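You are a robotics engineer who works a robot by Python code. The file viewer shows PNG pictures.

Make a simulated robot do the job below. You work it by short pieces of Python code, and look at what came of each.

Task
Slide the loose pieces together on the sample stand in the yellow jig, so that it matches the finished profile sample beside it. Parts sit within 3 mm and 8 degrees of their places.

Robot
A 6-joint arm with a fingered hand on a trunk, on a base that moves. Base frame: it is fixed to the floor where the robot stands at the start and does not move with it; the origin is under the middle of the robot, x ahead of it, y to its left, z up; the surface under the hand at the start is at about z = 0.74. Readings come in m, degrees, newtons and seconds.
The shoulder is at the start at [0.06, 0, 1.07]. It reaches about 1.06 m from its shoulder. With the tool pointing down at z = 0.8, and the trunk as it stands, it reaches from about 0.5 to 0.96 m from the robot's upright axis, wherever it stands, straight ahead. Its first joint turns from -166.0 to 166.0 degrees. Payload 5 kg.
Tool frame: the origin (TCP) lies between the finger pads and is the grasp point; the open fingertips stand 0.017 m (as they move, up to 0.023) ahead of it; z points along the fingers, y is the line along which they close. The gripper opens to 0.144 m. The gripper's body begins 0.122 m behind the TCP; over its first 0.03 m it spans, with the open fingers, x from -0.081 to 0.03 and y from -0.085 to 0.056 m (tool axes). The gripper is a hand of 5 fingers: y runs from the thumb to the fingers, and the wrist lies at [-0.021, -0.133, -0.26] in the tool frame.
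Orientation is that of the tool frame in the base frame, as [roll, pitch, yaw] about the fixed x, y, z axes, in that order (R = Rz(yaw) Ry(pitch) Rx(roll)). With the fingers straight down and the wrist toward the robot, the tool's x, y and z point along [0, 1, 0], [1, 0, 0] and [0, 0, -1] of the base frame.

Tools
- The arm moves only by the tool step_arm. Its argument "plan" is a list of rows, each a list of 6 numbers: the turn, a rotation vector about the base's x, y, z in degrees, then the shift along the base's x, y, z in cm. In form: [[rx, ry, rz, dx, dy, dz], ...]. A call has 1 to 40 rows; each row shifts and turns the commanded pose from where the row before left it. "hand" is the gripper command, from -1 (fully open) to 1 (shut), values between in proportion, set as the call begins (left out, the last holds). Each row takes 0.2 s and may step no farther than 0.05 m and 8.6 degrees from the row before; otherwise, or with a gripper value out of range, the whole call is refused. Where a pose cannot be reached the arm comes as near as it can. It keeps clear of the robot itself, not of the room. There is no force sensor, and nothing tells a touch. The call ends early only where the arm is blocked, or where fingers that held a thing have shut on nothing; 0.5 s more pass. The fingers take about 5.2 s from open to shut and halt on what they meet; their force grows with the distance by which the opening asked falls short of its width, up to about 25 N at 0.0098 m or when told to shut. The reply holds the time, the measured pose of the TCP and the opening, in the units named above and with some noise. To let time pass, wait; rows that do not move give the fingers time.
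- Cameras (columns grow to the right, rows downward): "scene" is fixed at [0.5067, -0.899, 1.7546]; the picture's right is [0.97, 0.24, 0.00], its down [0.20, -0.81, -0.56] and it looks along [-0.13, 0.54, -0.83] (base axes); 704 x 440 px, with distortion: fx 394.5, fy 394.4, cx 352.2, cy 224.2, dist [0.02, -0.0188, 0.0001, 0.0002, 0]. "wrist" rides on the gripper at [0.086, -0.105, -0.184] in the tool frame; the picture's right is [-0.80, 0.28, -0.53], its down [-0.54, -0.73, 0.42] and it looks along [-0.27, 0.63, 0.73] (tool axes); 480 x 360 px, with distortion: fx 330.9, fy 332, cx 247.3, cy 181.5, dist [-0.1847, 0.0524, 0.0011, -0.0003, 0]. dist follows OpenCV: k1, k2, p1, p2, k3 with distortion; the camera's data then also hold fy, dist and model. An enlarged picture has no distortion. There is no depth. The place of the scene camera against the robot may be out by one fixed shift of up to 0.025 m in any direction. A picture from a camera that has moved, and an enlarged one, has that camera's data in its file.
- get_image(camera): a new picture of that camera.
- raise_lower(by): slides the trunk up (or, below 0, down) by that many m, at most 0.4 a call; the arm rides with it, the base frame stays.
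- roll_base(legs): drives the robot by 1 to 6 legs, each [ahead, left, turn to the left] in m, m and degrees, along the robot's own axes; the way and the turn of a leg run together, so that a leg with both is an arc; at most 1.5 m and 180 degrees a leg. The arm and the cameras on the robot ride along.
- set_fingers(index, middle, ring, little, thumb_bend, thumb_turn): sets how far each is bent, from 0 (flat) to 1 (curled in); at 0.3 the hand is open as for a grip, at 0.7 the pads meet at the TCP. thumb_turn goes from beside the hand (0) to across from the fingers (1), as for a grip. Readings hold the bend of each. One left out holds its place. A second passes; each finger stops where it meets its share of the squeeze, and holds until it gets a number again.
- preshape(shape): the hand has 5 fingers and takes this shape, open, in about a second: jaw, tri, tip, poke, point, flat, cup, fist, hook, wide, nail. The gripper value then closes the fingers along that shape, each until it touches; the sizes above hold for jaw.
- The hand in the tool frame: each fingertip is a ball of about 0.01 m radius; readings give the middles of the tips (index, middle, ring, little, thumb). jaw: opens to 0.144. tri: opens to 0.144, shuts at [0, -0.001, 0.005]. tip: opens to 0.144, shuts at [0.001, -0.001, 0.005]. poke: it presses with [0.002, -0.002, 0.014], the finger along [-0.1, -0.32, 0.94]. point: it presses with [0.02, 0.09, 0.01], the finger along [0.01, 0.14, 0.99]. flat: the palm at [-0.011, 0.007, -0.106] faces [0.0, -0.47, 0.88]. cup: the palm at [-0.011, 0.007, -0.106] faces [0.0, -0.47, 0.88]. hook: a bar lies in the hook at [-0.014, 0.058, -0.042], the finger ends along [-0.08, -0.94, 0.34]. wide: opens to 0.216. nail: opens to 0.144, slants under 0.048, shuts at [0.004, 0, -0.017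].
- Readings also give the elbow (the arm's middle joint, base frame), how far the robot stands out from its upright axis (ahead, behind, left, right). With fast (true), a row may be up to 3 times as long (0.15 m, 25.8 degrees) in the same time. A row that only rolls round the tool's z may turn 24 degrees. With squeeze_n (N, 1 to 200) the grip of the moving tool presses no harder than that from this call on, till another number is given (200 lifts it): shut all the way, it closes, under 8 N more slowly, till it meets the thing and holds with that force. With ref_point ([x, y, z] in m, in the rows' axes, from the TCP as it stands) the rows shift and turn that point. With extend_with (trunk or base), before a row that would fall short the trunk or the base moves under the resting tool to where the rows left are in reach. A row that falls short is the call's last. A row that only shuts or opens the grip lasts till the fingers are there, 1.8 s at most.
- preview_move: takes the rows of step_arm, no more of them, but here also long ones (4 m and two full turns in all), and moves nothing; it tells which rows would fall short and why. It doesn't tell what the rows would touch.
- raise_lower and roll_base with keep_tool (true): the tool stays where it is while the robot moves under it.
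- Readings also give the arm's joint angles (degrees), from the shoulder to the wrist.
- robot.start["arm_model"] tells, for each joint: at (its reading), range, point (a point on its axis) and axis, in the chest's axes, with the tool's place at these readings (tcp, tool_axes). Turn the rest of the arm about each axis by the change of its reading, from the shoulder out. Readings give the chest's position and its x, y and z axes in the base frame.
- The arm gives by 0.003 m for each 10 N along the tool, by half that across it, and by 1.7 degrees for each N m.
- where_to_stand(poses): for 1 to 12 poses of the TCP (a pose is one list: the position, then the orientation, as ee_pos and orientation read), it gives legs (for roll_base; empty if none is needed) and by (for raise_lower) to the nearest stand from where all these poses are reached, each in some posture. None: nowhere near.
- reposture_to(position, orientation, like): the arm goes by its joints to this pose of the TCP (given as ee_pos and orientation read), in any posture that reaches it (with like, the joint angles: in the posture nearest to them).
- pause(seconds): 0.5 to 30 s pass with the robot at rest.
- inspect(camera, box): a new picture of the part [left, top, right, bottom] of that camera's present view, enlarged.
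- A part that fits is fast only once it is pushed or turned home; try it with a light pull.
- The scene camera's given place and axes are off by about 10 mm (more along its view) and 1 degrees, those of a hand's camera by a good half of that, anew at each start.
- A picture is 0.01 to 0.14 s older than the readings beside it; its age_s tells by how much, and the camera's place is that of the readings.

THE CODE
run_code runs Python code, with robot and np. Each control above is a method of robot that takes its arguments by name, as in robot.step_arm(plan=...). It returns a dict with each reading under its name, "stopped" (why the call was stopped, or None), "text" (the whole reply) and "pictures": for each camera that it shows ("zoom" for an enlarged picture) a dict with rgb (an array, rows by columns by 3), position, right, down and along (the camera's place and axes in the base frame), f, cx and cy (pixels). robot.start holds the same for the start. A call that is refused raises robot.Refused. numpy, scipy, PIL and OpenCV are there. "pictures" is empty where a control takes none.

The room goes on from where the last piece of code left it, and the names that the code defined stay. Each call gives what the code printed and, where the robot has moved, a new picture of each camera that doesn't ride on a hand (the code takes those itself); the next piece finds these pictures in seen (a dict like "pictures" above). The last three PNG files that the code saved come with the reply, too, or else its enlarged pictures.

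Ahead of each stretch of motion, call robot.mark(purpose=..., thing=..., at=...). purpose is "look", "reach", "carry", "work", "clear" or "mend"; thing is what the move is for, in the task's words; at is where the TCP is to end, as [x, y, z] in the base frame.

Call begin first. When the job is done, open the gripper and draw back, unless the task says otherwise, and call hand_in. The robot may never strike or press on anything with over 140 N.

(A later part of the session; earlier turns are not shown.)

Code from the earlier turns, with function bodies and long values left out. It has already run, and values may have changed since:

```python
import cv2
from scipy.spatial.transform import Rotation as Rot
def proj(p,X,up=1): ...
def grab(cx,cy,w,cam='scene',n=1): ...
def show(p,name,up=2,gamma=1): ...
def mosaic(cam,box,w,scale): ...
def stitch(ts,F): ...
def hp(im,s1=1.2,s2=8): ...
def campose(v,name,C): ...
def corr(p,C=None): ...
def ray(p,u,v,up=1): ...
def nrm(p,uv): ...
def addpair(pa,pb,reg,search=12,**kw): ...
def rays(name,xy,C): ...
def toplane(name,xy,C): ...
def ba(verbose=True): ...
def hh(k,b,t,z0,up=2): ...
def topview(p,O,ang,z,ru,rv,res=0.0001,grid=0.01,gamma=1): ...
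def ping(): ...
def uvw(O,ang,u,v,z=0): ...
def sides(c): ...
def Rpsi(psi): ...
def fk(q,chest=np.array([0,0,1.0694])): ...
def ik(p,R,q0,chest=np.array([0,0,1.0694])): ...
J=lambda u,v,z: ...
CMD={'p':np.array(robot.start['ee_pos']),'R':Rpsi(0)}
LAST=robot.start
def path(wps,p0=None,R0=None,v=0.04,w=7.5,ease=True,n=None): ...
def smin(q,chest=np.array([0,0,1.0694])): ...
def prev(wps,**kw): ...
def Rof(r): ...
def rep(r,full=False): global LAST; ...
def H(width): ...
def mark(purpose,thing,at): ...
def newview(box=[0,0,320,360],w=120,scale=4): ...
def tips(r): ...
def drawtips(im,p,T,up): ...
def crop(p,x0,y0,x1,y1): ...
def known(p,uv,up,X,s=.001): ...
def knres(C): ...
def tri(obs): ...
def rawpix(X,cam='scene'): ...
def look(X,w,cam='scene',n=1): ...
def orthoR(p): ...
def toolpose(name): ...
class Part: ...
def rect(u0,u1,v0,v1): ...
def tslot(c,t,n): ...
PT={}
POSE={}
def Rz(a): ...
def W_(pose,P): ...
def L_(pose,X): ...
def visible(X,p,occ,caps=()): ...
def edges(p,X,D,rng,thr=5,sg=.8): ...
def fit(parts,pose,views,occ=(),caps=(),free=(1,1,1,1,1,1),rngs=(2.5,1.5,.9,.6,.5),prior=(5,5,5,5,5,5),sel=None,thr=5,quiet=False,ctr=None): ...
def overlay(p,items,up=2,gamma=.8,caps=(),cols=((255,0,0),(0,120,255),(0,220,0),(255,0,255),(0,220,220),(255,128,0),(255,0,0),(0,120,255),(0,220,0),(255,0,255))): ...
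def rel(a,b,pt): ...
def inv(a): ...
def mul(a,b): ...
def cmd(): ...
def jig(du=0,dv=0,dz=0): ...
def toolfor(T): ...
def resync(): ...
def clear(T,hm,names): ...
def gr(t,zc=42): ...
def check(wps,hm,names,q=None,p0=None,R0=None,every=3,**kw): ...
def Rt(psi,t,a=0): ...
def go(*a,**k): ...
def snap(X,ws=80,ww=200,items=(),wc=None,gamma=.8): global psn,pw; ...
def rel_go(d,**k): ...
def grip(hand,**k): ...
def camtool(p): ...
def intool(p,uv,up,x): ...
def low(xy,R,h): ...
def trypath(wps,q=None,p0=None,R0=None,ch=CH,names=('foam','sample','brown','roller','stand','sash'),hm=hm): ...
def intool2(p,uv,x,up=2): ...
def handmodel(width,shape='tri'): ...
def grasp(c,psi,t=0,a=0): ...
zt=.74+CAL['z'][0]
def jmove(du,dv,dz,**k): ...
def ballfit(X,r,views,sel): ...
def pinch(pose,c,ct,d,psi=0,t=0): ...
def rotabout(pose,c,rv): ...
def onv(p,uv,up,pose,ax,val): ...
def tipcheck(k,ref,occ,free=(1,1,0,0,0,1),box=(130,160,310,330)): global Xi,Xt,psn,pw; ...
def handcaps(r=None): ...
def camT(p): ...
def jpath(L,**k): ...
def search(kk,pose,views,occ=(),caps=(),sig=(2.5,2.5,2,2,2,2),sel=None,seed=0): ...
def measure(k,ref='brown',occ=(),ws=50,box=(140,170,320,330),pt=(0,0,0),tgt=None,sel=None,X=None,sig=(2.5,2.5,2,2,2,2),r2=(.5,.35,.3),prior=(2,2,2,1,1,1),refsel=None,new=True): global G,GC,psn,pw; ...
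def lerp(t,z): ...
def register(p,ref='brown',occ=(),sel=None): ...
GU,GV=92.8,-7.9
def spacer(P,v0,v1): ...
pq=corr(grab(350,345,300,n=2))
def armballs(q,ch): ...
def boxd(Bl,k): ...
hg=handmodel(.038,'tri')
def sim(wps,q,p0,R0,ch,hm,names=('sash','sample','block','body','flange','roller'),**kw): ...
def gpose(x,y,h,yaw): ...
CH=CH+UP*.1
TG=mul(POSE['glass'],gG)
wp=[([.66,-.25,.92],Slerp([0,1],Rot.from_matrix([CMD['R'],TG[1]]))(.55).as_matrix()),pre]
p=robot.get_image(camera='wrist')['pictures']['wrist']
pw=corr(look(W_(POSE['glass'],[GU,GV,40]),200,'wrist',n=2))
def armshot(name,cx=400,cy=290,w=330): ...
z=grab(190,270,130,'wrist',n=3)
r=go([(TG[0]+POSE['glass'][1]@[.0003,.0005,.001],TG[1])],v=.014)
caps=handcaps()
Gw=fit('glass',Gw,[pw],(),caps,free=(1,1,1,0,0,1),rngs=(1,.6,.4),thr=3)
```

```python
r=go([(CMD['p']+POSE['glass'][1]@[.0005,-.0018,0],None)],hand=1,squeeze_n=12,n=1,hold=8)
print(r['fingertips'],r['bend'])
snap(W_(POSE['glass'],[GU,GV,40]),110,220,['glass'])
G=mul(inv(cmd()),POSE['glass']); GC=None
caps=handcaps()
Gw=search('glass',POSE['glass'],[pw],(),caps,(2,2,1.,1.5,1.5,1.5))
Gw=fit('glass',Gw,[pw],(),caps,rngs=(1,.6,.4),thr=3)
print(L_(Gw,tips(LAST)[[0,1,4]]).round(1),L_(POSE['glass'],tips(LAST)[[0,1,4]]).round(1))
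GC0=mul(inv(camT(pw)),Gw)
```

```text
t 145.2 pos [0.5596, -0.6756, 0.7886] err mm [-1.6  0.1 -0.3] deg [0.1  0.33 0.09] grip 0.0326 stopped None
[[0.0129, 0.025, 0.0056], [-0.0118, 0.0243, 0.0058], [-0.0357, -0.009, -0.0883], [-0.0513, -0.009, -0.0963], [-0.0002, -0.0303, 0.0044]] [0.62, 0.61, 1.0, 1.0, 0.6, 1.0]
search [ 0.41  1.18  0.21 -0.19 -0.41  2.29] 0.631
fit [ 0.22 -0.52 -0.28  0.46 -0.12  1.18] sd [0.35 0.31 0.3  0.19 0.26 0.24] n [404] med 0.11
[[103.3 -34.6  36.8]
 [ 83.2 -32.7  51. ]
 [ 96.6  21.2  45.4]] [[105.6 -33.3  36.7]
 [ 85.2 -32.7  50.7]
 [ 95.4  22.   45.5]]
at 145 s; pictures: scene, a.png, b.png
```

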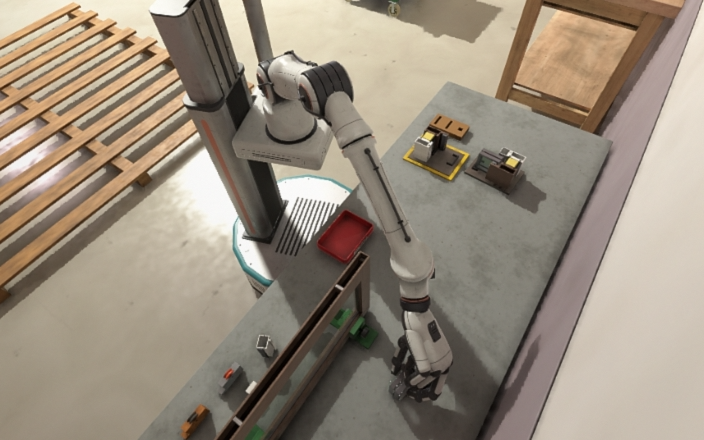

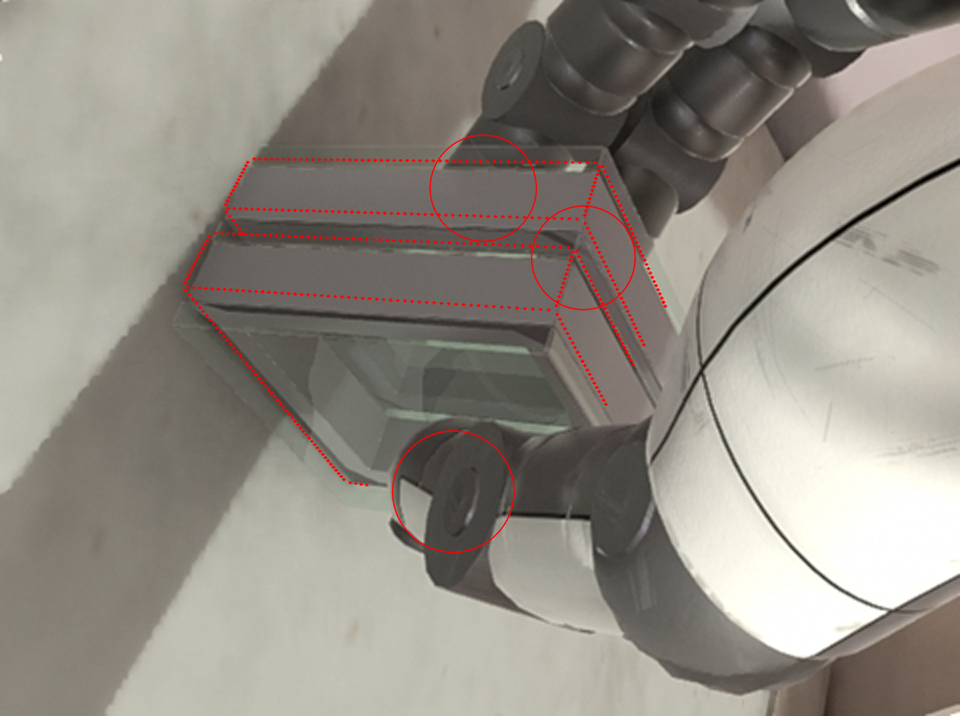

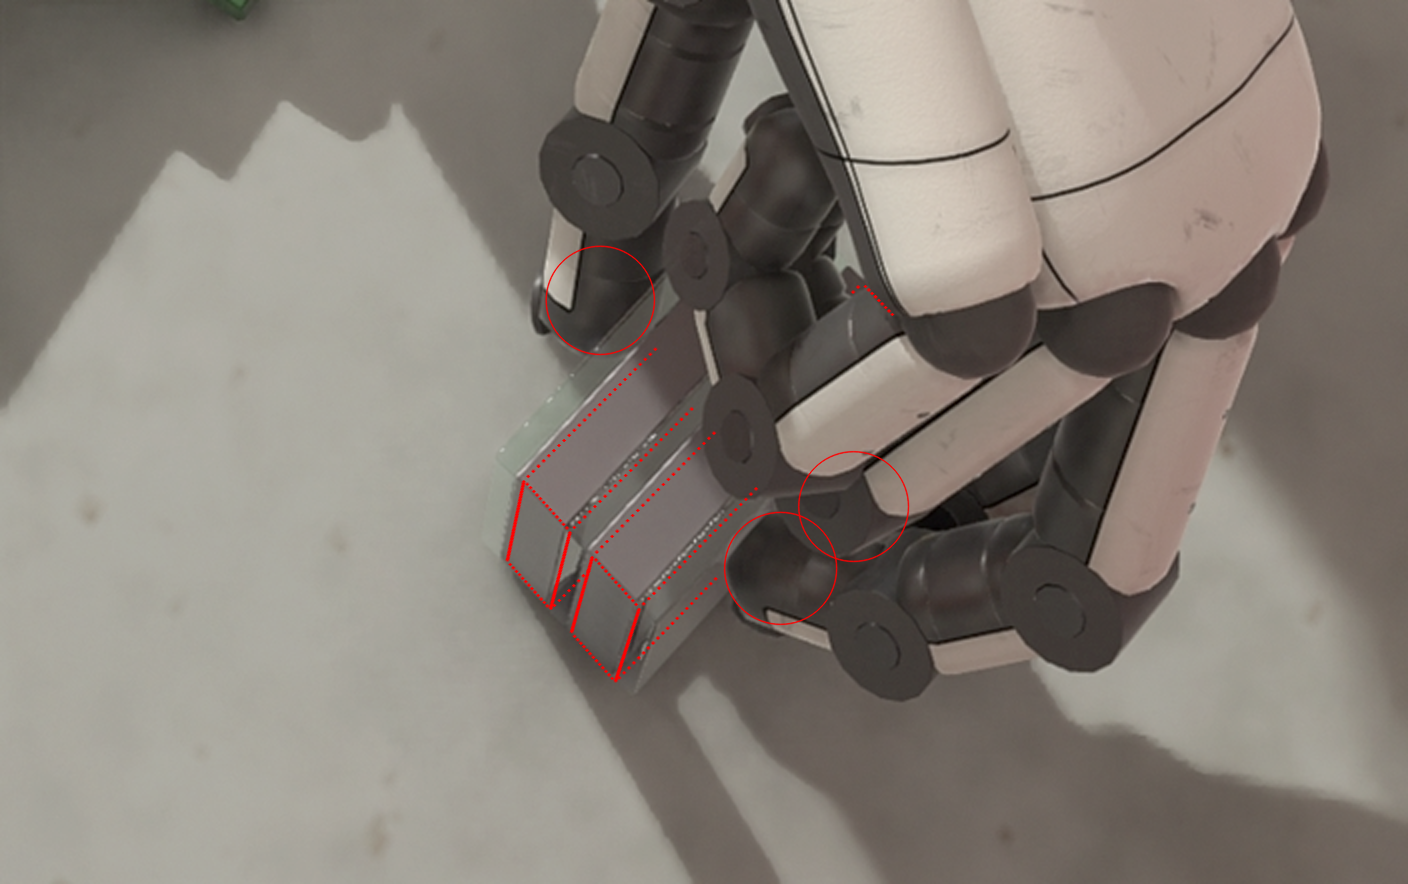

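```python
mark('carry','glass unit',toolfor(jig())[0])
r=rel_go([1,1,13],v=.005); print(r['fingertips'])
POSE['glass']=mul(cmd(),G)
pw=corr(mosaic('wrist',(110,160,330,340),100,4.5)); psn=corr(look(W_(POSE['glass'],[GU,GV,40]),80,n=3)); caps=handcaps()
Gw=mul(camT(pw),GC0)
Gw=search('glass',Gw,[pw],(),caps,(1.5,1.5,1.5,1.5,1.5,1.5)); Gw=fit('glass',Gw,[pw],(),caps,rngs=(1,.6,.4),thr=3)
Gs=search('glass',Gw,[psn],(),caps,(2,2,.5,1.5,1.5,1.5)); Gs=fit('glass',Gs,[psn],(),caps,rngs=(1,.6,.4),thr=3,prior=(2,2,.5,2,2,2))
for T in(Gw,Gs): print(W_(T,[GU,GV,0]),Rot.from_matrix(T[1]).as_euler('xyz',degrees=True))
show(overlay(pw,[('glass',Gw),('pane',Gw)],1.2,.7,caps),'a.png',1); show(overlay(psn,[('glass',Gs),('pane',Gs)],2,.7,caps),'b.png',1)
```

```text
t 146.3 pos [0.5617, -0.6748, 0.8014] err mm [-0.5 -0.1 -0.5] deg [0.1  0.33 0.19] grip 0.0323 stopped None
[[0.0129, 0.025, 0.0056], [-0.0118, 0.0243, 0.0058], [-0.0352, -0.007, -0.0928], [-0.0514, -0.0086, -0.0998], [-0.0002, -0.0303, 0.0044]]
search [-2.54 -0.45 -0.26 -0.    0.81 -1.39] 0.596
fit [-0.45 -0.28 -0.38  0.   -0.05 -0.27] sd [0.24 0.19 0.21 0.11 0.16 0.15] n [408] med 0.065
search [ 1.16  2.83  1.27 -0.38  0.13  0.19] 0.525
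fit [-0.01 -0.05  0.02  0.12 -0.04 -0.05] sd [0.11 0.09 0.5  0.08 0.08 0.15] n [395] med 0.086
[ 0.5574 -0.681   0.752 ] [ 0.2901  0.2785 57.5677]
[ 0.5558 -0.6787  0.7533] [ 0.0285  0.3693 57.7058]
at 146 s; pictures: scene, a.png, b.png
```

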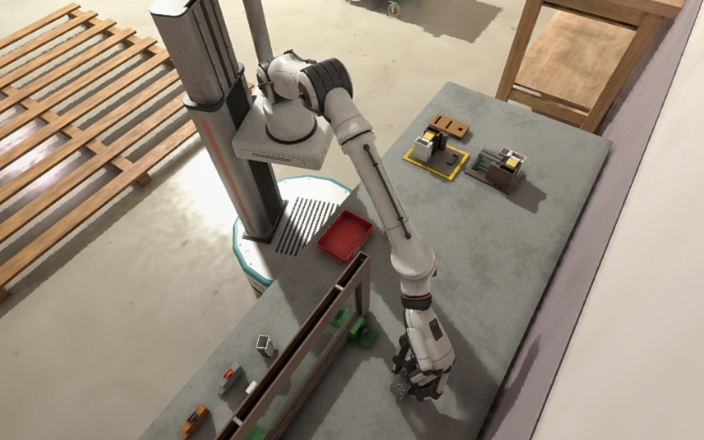

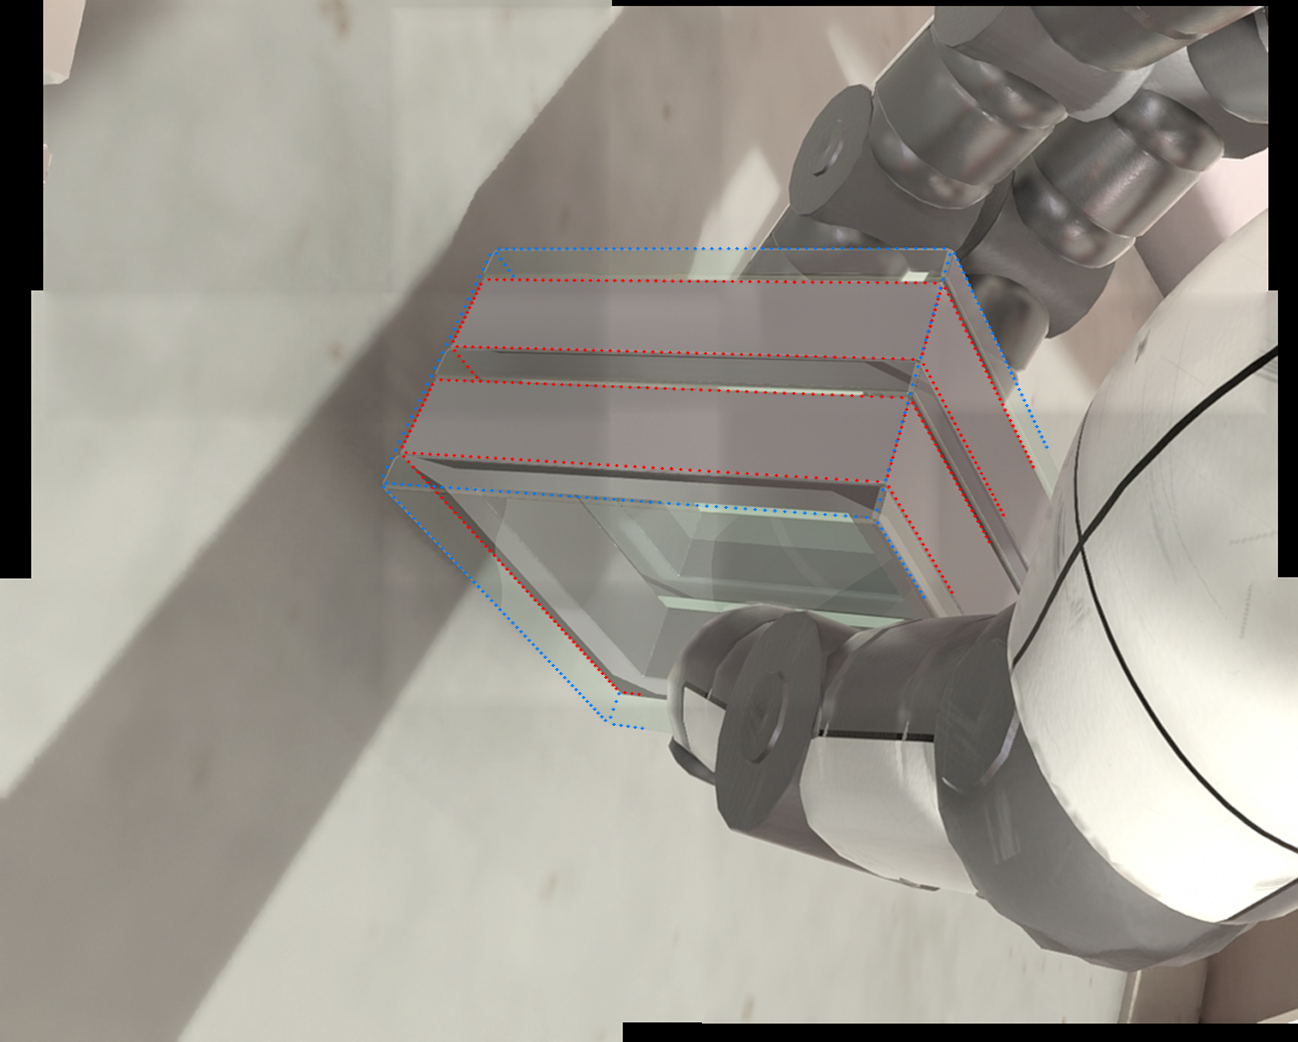

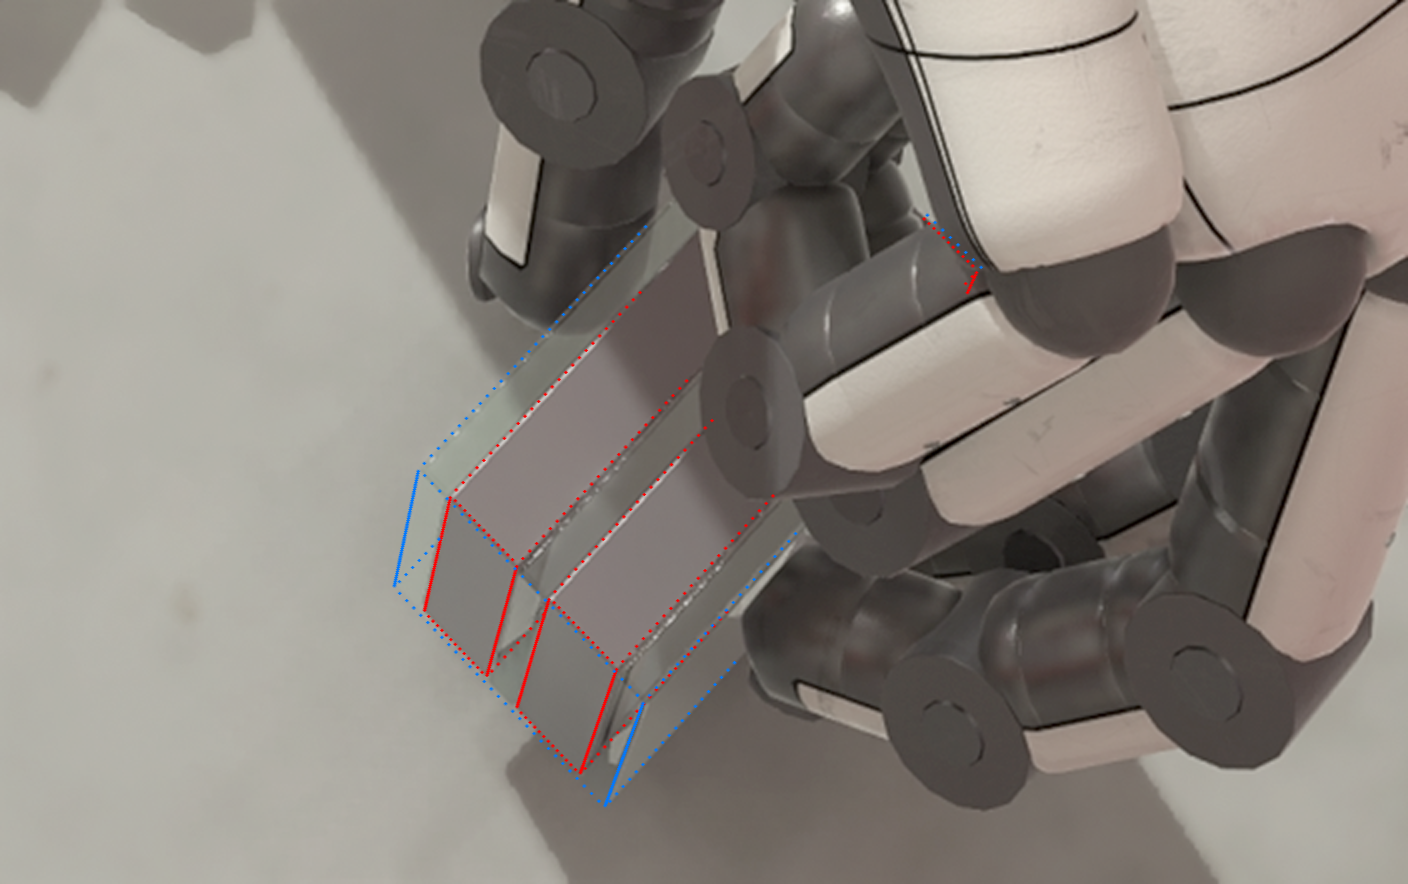

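```python
GC=mul(inv(camT(pw)),Gw); G=mul(inv((np.array(LAST['ee_pos']),CMD['R'])),Gw); GC1=GC
L=[toolfor(a) for a in (gpose(.675,-.615,.028,52),gpose(.70,-.45,.03,35),gpose(.585,-.09,.03,-12),jig(7,-40,19))]
rows,p,rr=path(L,v=.022,w=5); print(len(rows))
Cn=np.array([[u,v,0] for u in np.linspace(GU-35,GU+35,6) for v in(GV-19.2,GV+19.2)])
for k in('block','sample','body','roller'):
    print(k,min(boxd(np.c_[W_(mul((p[i],rr[i].as_matrix()),G),Cn),np.zeros(len(Cn))],k) for i in range(len(p))))
q=sim(L,LAST['joint angles'],CMD['p'],CMD['R'],CH,hg,v=.022,w=5); prev(L)
show(overlay(corr(look([.61,-.55,.75],80)),['block']),'a.png',1)
```

```text
39
block 21.5
sample 58.1
body 13.1
roller 74.3
39 rows [-10.  56.   0.  64. -67. 135.  62.] smin 0.14 dq 5 q6 25 135 {'table': 40.2, 'sash': 49.3, 'sample': 45.4, 'block': 38.5, 'body': 33.0, 'flange': 29.1, 'arm': 34.5}
every row is in reach
fingertips at the last pose, as now bent (base frame): [[0.564, 0.018, 0.804], [0.545, 0.025, 0.818], [0.592, 0.041, 0.912], [0.583, 0.046, 0.928], [0.576, 0.072, 0.813]]
at 146 s; pictures: scene, a.png
```

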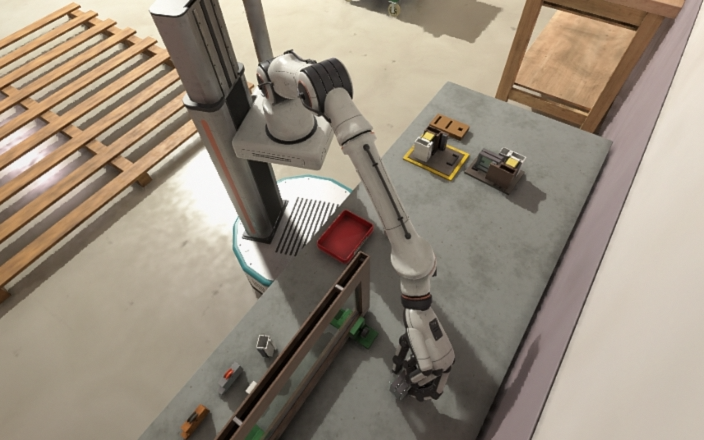

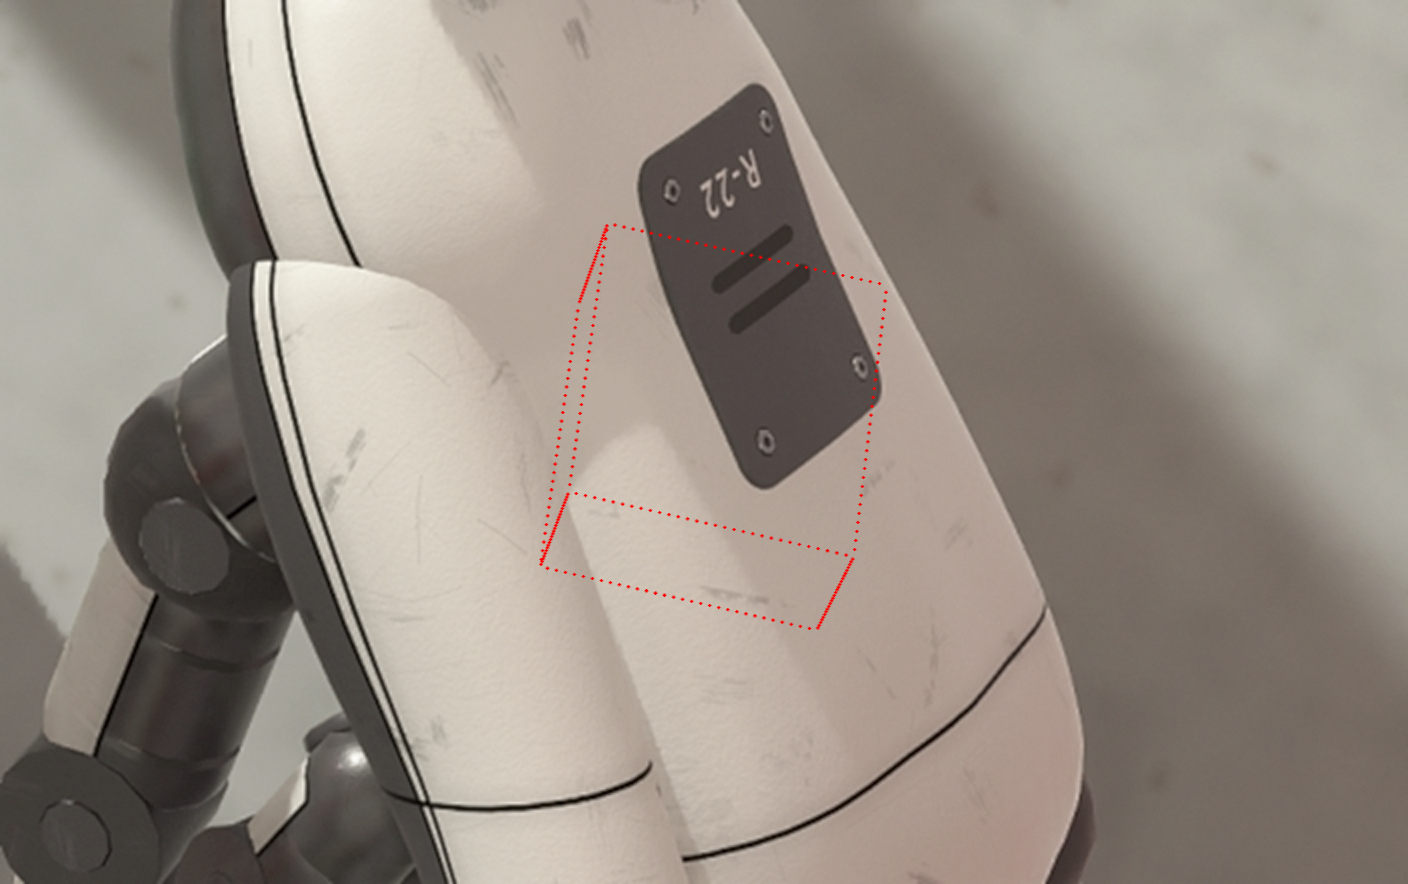

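```python
show(overlay(pq,['block']),'a.png',1)
L=[toolfor(a) for a in (gpose(.585,-.635,.058,54),gpose(.62,-.50,.062,40),gpose(.57,-.10,.033,-12),jig(7,-35,18))]
rows,p,rr=path(L,v=.02,w=5); print(len(rows))
for k in('block','sample','body','roller'):
    print(k,min(boxd(np.c_[W_(mul((p[i],rr[i].as_matrix()),G),Cn),np.zeros(len(Cn))],k) for i in range(len(p))))
print('wall',max(((hg[:,:3]@rr[i].as_matrix().T+p[i])@[.935,-.353,0]+hg[:,3]).max() for i in range(len(p))))
q=sim(L,LAST['joint angles'],CMD['p'],CMD['R'],CH,hg,v=.02,w=5); ping()
```

```text
38
block 24.9
sample 58.5
body 13.1
roller 41.2
wall 0.8543940745780918
38 rows [-10.  57.   0.  63. -67. 136.  62.] smin 0.14 dq 4 q6 25 136 {'table': 40.2, 'sash': 49.3, 'sample': 47.7, 'body': 31.7, 'flange': 25.6, 'arm': 34.5}
at 146 s; pictures: a.png
```

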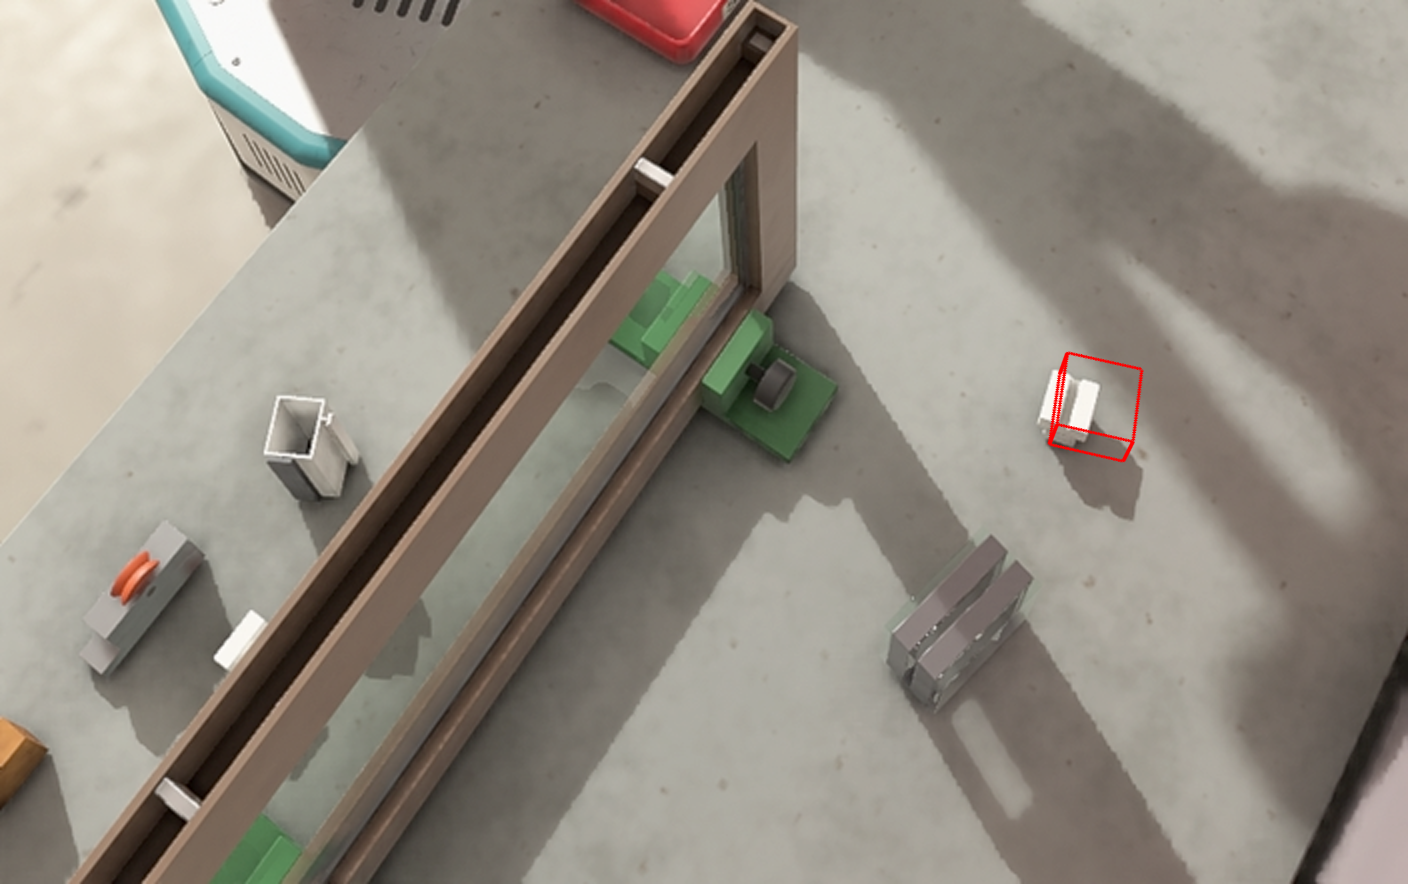

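```python
POSE['block']=(np.array([.597,-.553,zt]),np.eye(3))
L=[toolfor(a) for a in (gpose(.583,-.64,.058,54),gpose(.62,-.50,.062,40),gpose(.562,-.10,.033,-13),jig(11,-48,19),jig(4,-9,16))]
rows,p,rr=path(L,v=.0205,w=5); print(len(rows))
for k in('block','sample','body','roller','flange'):
    print(k,min(boxd(np.c_[W_(mul((p[i],rr[i].as_matrix()),G),Cn),np.zeros(len(Cn))],k) for i in range(len(p))))
r=go(L,v=.0205,w=5); print(r['fingertips'],r['joint angles'])
POSE['glass']=mul(cmd(),G)
OCC=('brown','white','strip1','strip2','gasket','foam','stand')
snap(W_(POSE['glass'],[GU,GV,25]),90,300,['glass',*OCC])
```

```text
39
block 25.1
sample 60.1
body 10.1
roller 31.4
flange 9.7
t 155.0 pos [0.5754, 0.0745, 0.8126] err mm [ 0.4  1.2 -1.1] deg [0.33 0.28 0.28] grip 0.0326 stopped None
[[0.0125, 0.0246, 0.0061], [-0.0122, 0.0247, 0.0057], [-0.035, -0.0065, -0.0928], [-0.0514, -0.0086, -0.0998], [-0.0002, -0.0303, 0.0044]] [-12.1, 58.8, 0.0, 59.6, -68.3, 139.7, 60.0]
at 155 s; pictures: scene, a.png, b.png
```

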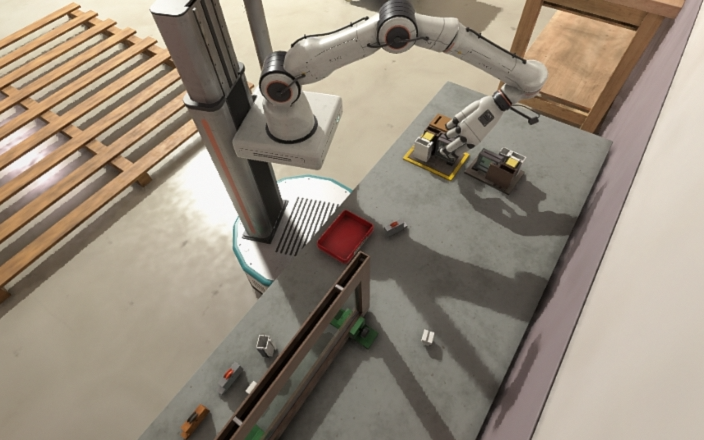

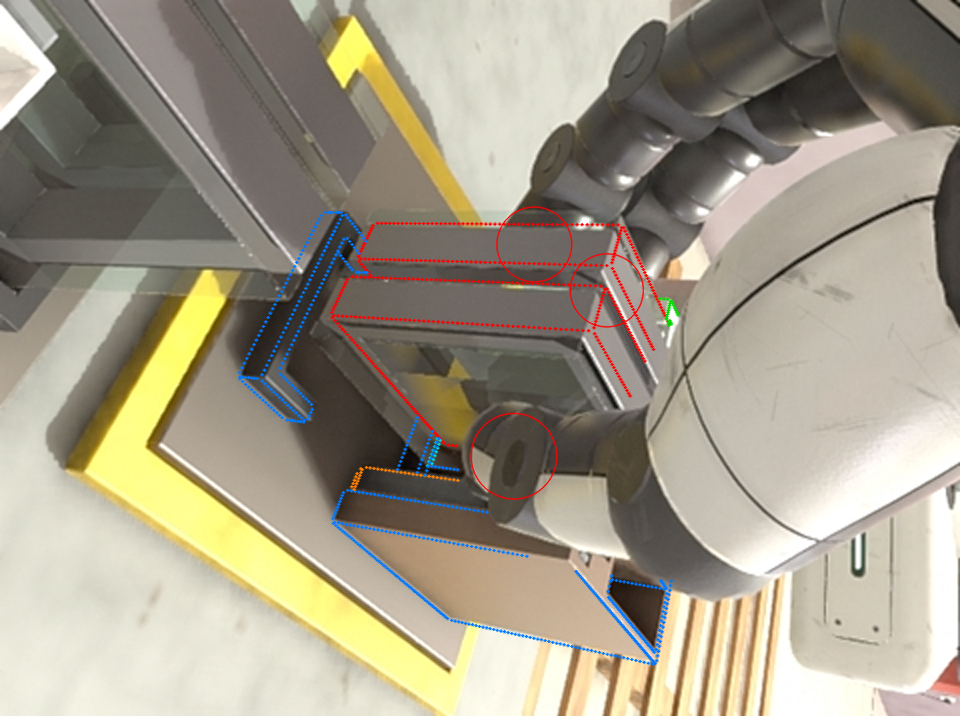

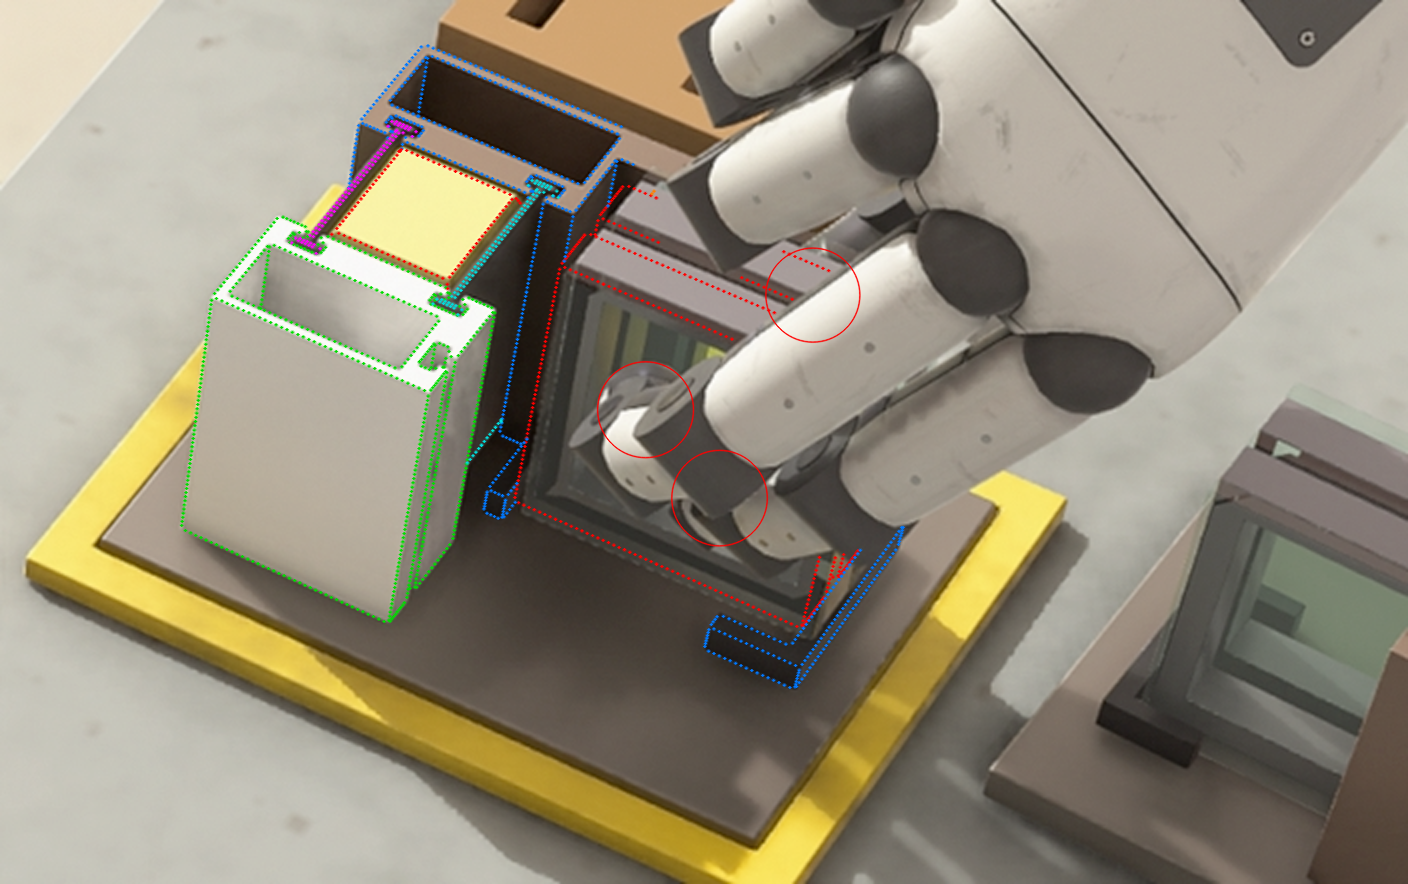

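```python
def bracket(h=8,ui=128.6,uo=133.4,ue=111.9,v0=-28.5,v1=12.25,w=4.4):
    return Part().prism([(ue,v0),(ui,v0),(ui,v1),(ue,v1),(ue,v1+w),(uo,v1+w),(uo,v0-w),(ue,v0-w)],z0=0,z1=h).prism(rect(52.5,57.0,-23,6.7),z0=0,z1=h)
PT['stand0']=PT['stand']; PT['stand']=bracket(); POSE['stand']=jig()
PT['sglass']=Part().cbox(GU-36,GU+36,GV-20,GV+20); POSE['sglass']=POSE['sample']
OCC=('brown','white','strip1','strip2','gasket','foam','stand','sglass')
measure('glass','brown stand',OCC,ws=65,box=(110,180,330,355),pt=[(GU-35,GV,0),(GU+35,GV,0)],sig=(1.5,1.5,1.5,1.5,1.5,1.5))
show(pw,'c.png',1,.55)
```

```text
search [-1.04 -0.75 -0.62 -0.   -0.   -0.  ] 0.693
fit [0.07 0.06 0.1 ] sd [0.17 0.07 0.12] n [489] med 0.068
shift [1.2 0.3 0.5]
search [ 1.15  0.83  0.78 -0.27 -0.75  0.13] 0.551
fit [ 0.   -0.01 -0.09  0.23 -0.09  0.16] sd [0.06 0.07 0.06 0.1  0.09 0.13] n [339, 252] med 0.081
glass [57.8 -7.9  0. ] vs place (array([ 7.33, -5.62, 15.08]), array([-0.11, -0.57,  0.28]))
glass [127.8  -7.9   0. ] vs place (array([ 7.33, -5.28, 15.78]), array([-0.11, -0.57,  0.28]))
at 155 s; pictures: a.png, b.png, c.png
```

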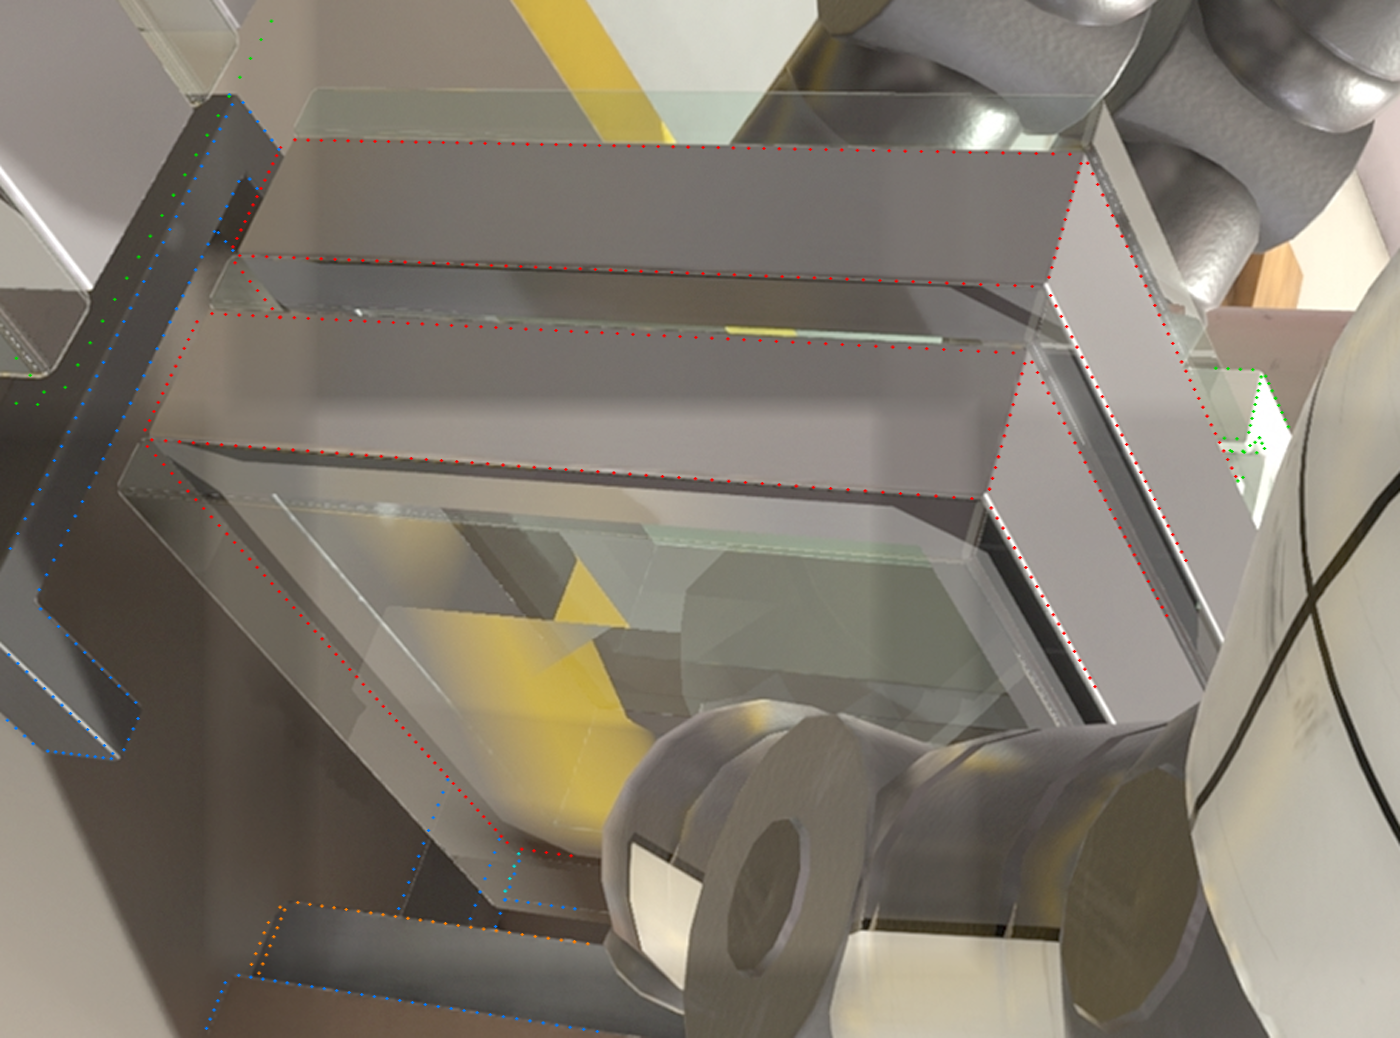

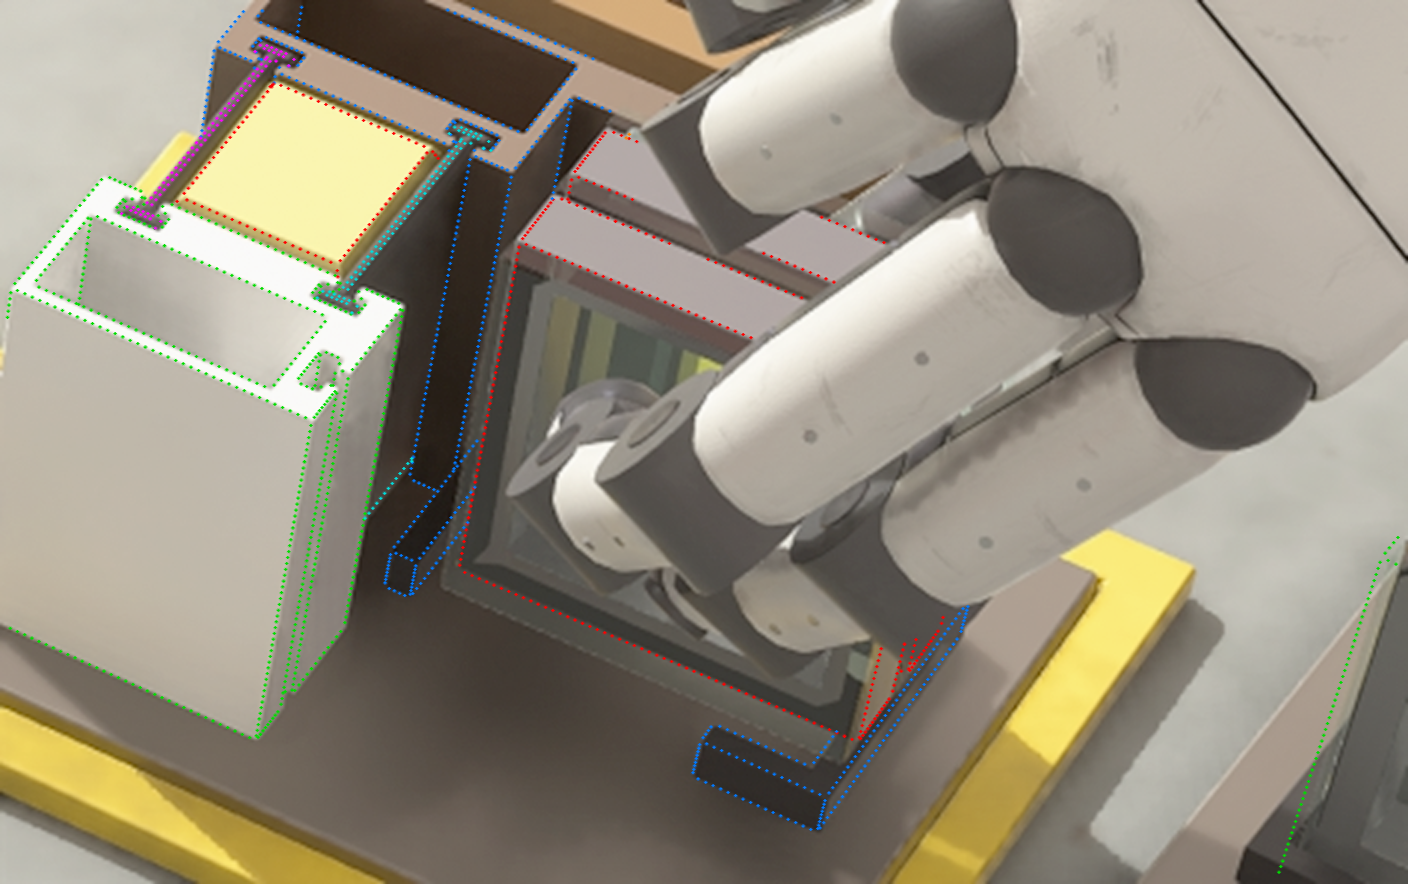

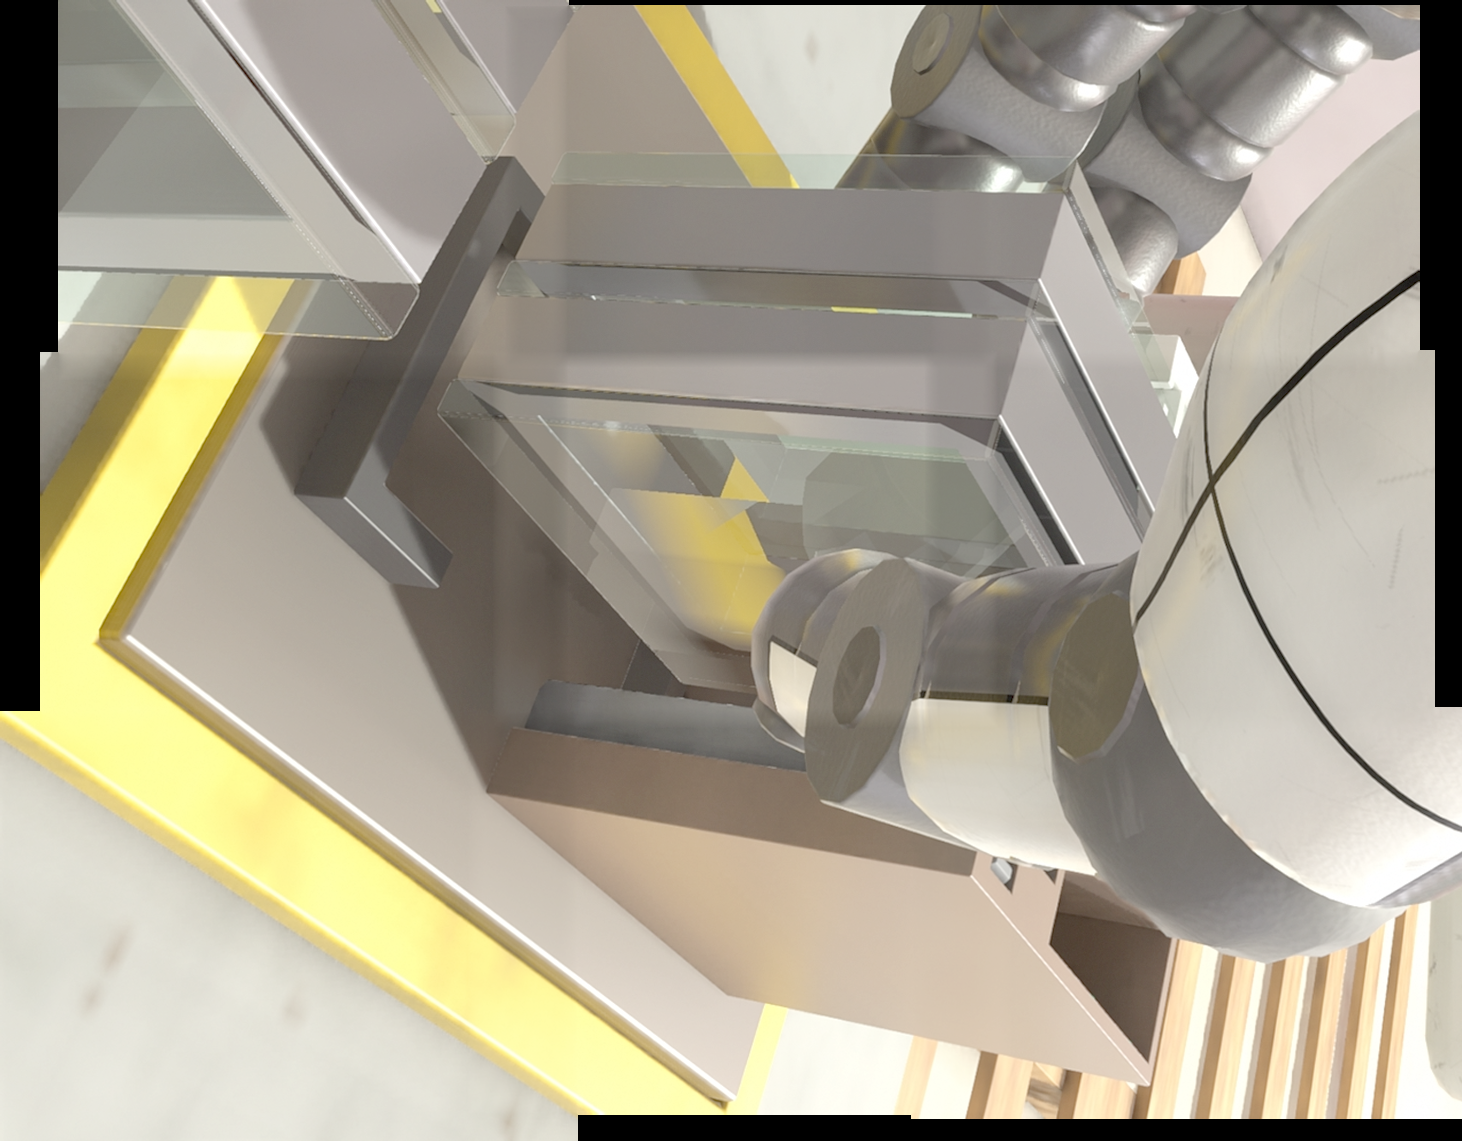

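```python
T=toolfor(jig(.3,-1.2,12))
r=go([T],v=.003)
measure('glass','brown stand',OCC,ws=65,box=(110,180,330,355),pt=[(GU-35,GV,0),(GU+35,GV,0)],sig=(1,1,1,1,1,1))
show(overlay(pw,[('pane',POSE['glass']),'glass',*OCC],1,.55,handcaps()),'c.png',1)
```

```text
t 156.1 pos [0.5691, 0.0797, 0.8107] err mm [-1.2  0.2  0.5] deg [-0.08 -0.27  0.71] grip 0.0326 stopped None
search [-3.24 -3.48 -1.28  0.    0.   -0.  ] 0.682
fit [1.12 0.3  0.34] sd [0.15 0.08 0.12] n [418] med 0.111
shift [3.1 2.2 0.9]
search [-0.3  -0.25 -0.2  -0.02 -0.02 -0.66] 0.554
fit [ 0.05  0.1  -0.17  0.28 -0.19 -0.1 ] sd [0.08 0.07 0.07 0.09 0.1  0.16] n [361, 276] med 0.075
glass [57.8 -7.9  0. ] vs place (array([-0.63, -1.6 , 11.61]), array([ 0.01, -0.92, -0.25]))
glass [127.8  -7.9   0. ] vs place (array([-0.64, -1.91, 12.73]), array([ 0.01, -0.92, -0.25]))
at 156 s; pictures: scene, a.png, b.png, c.png
```

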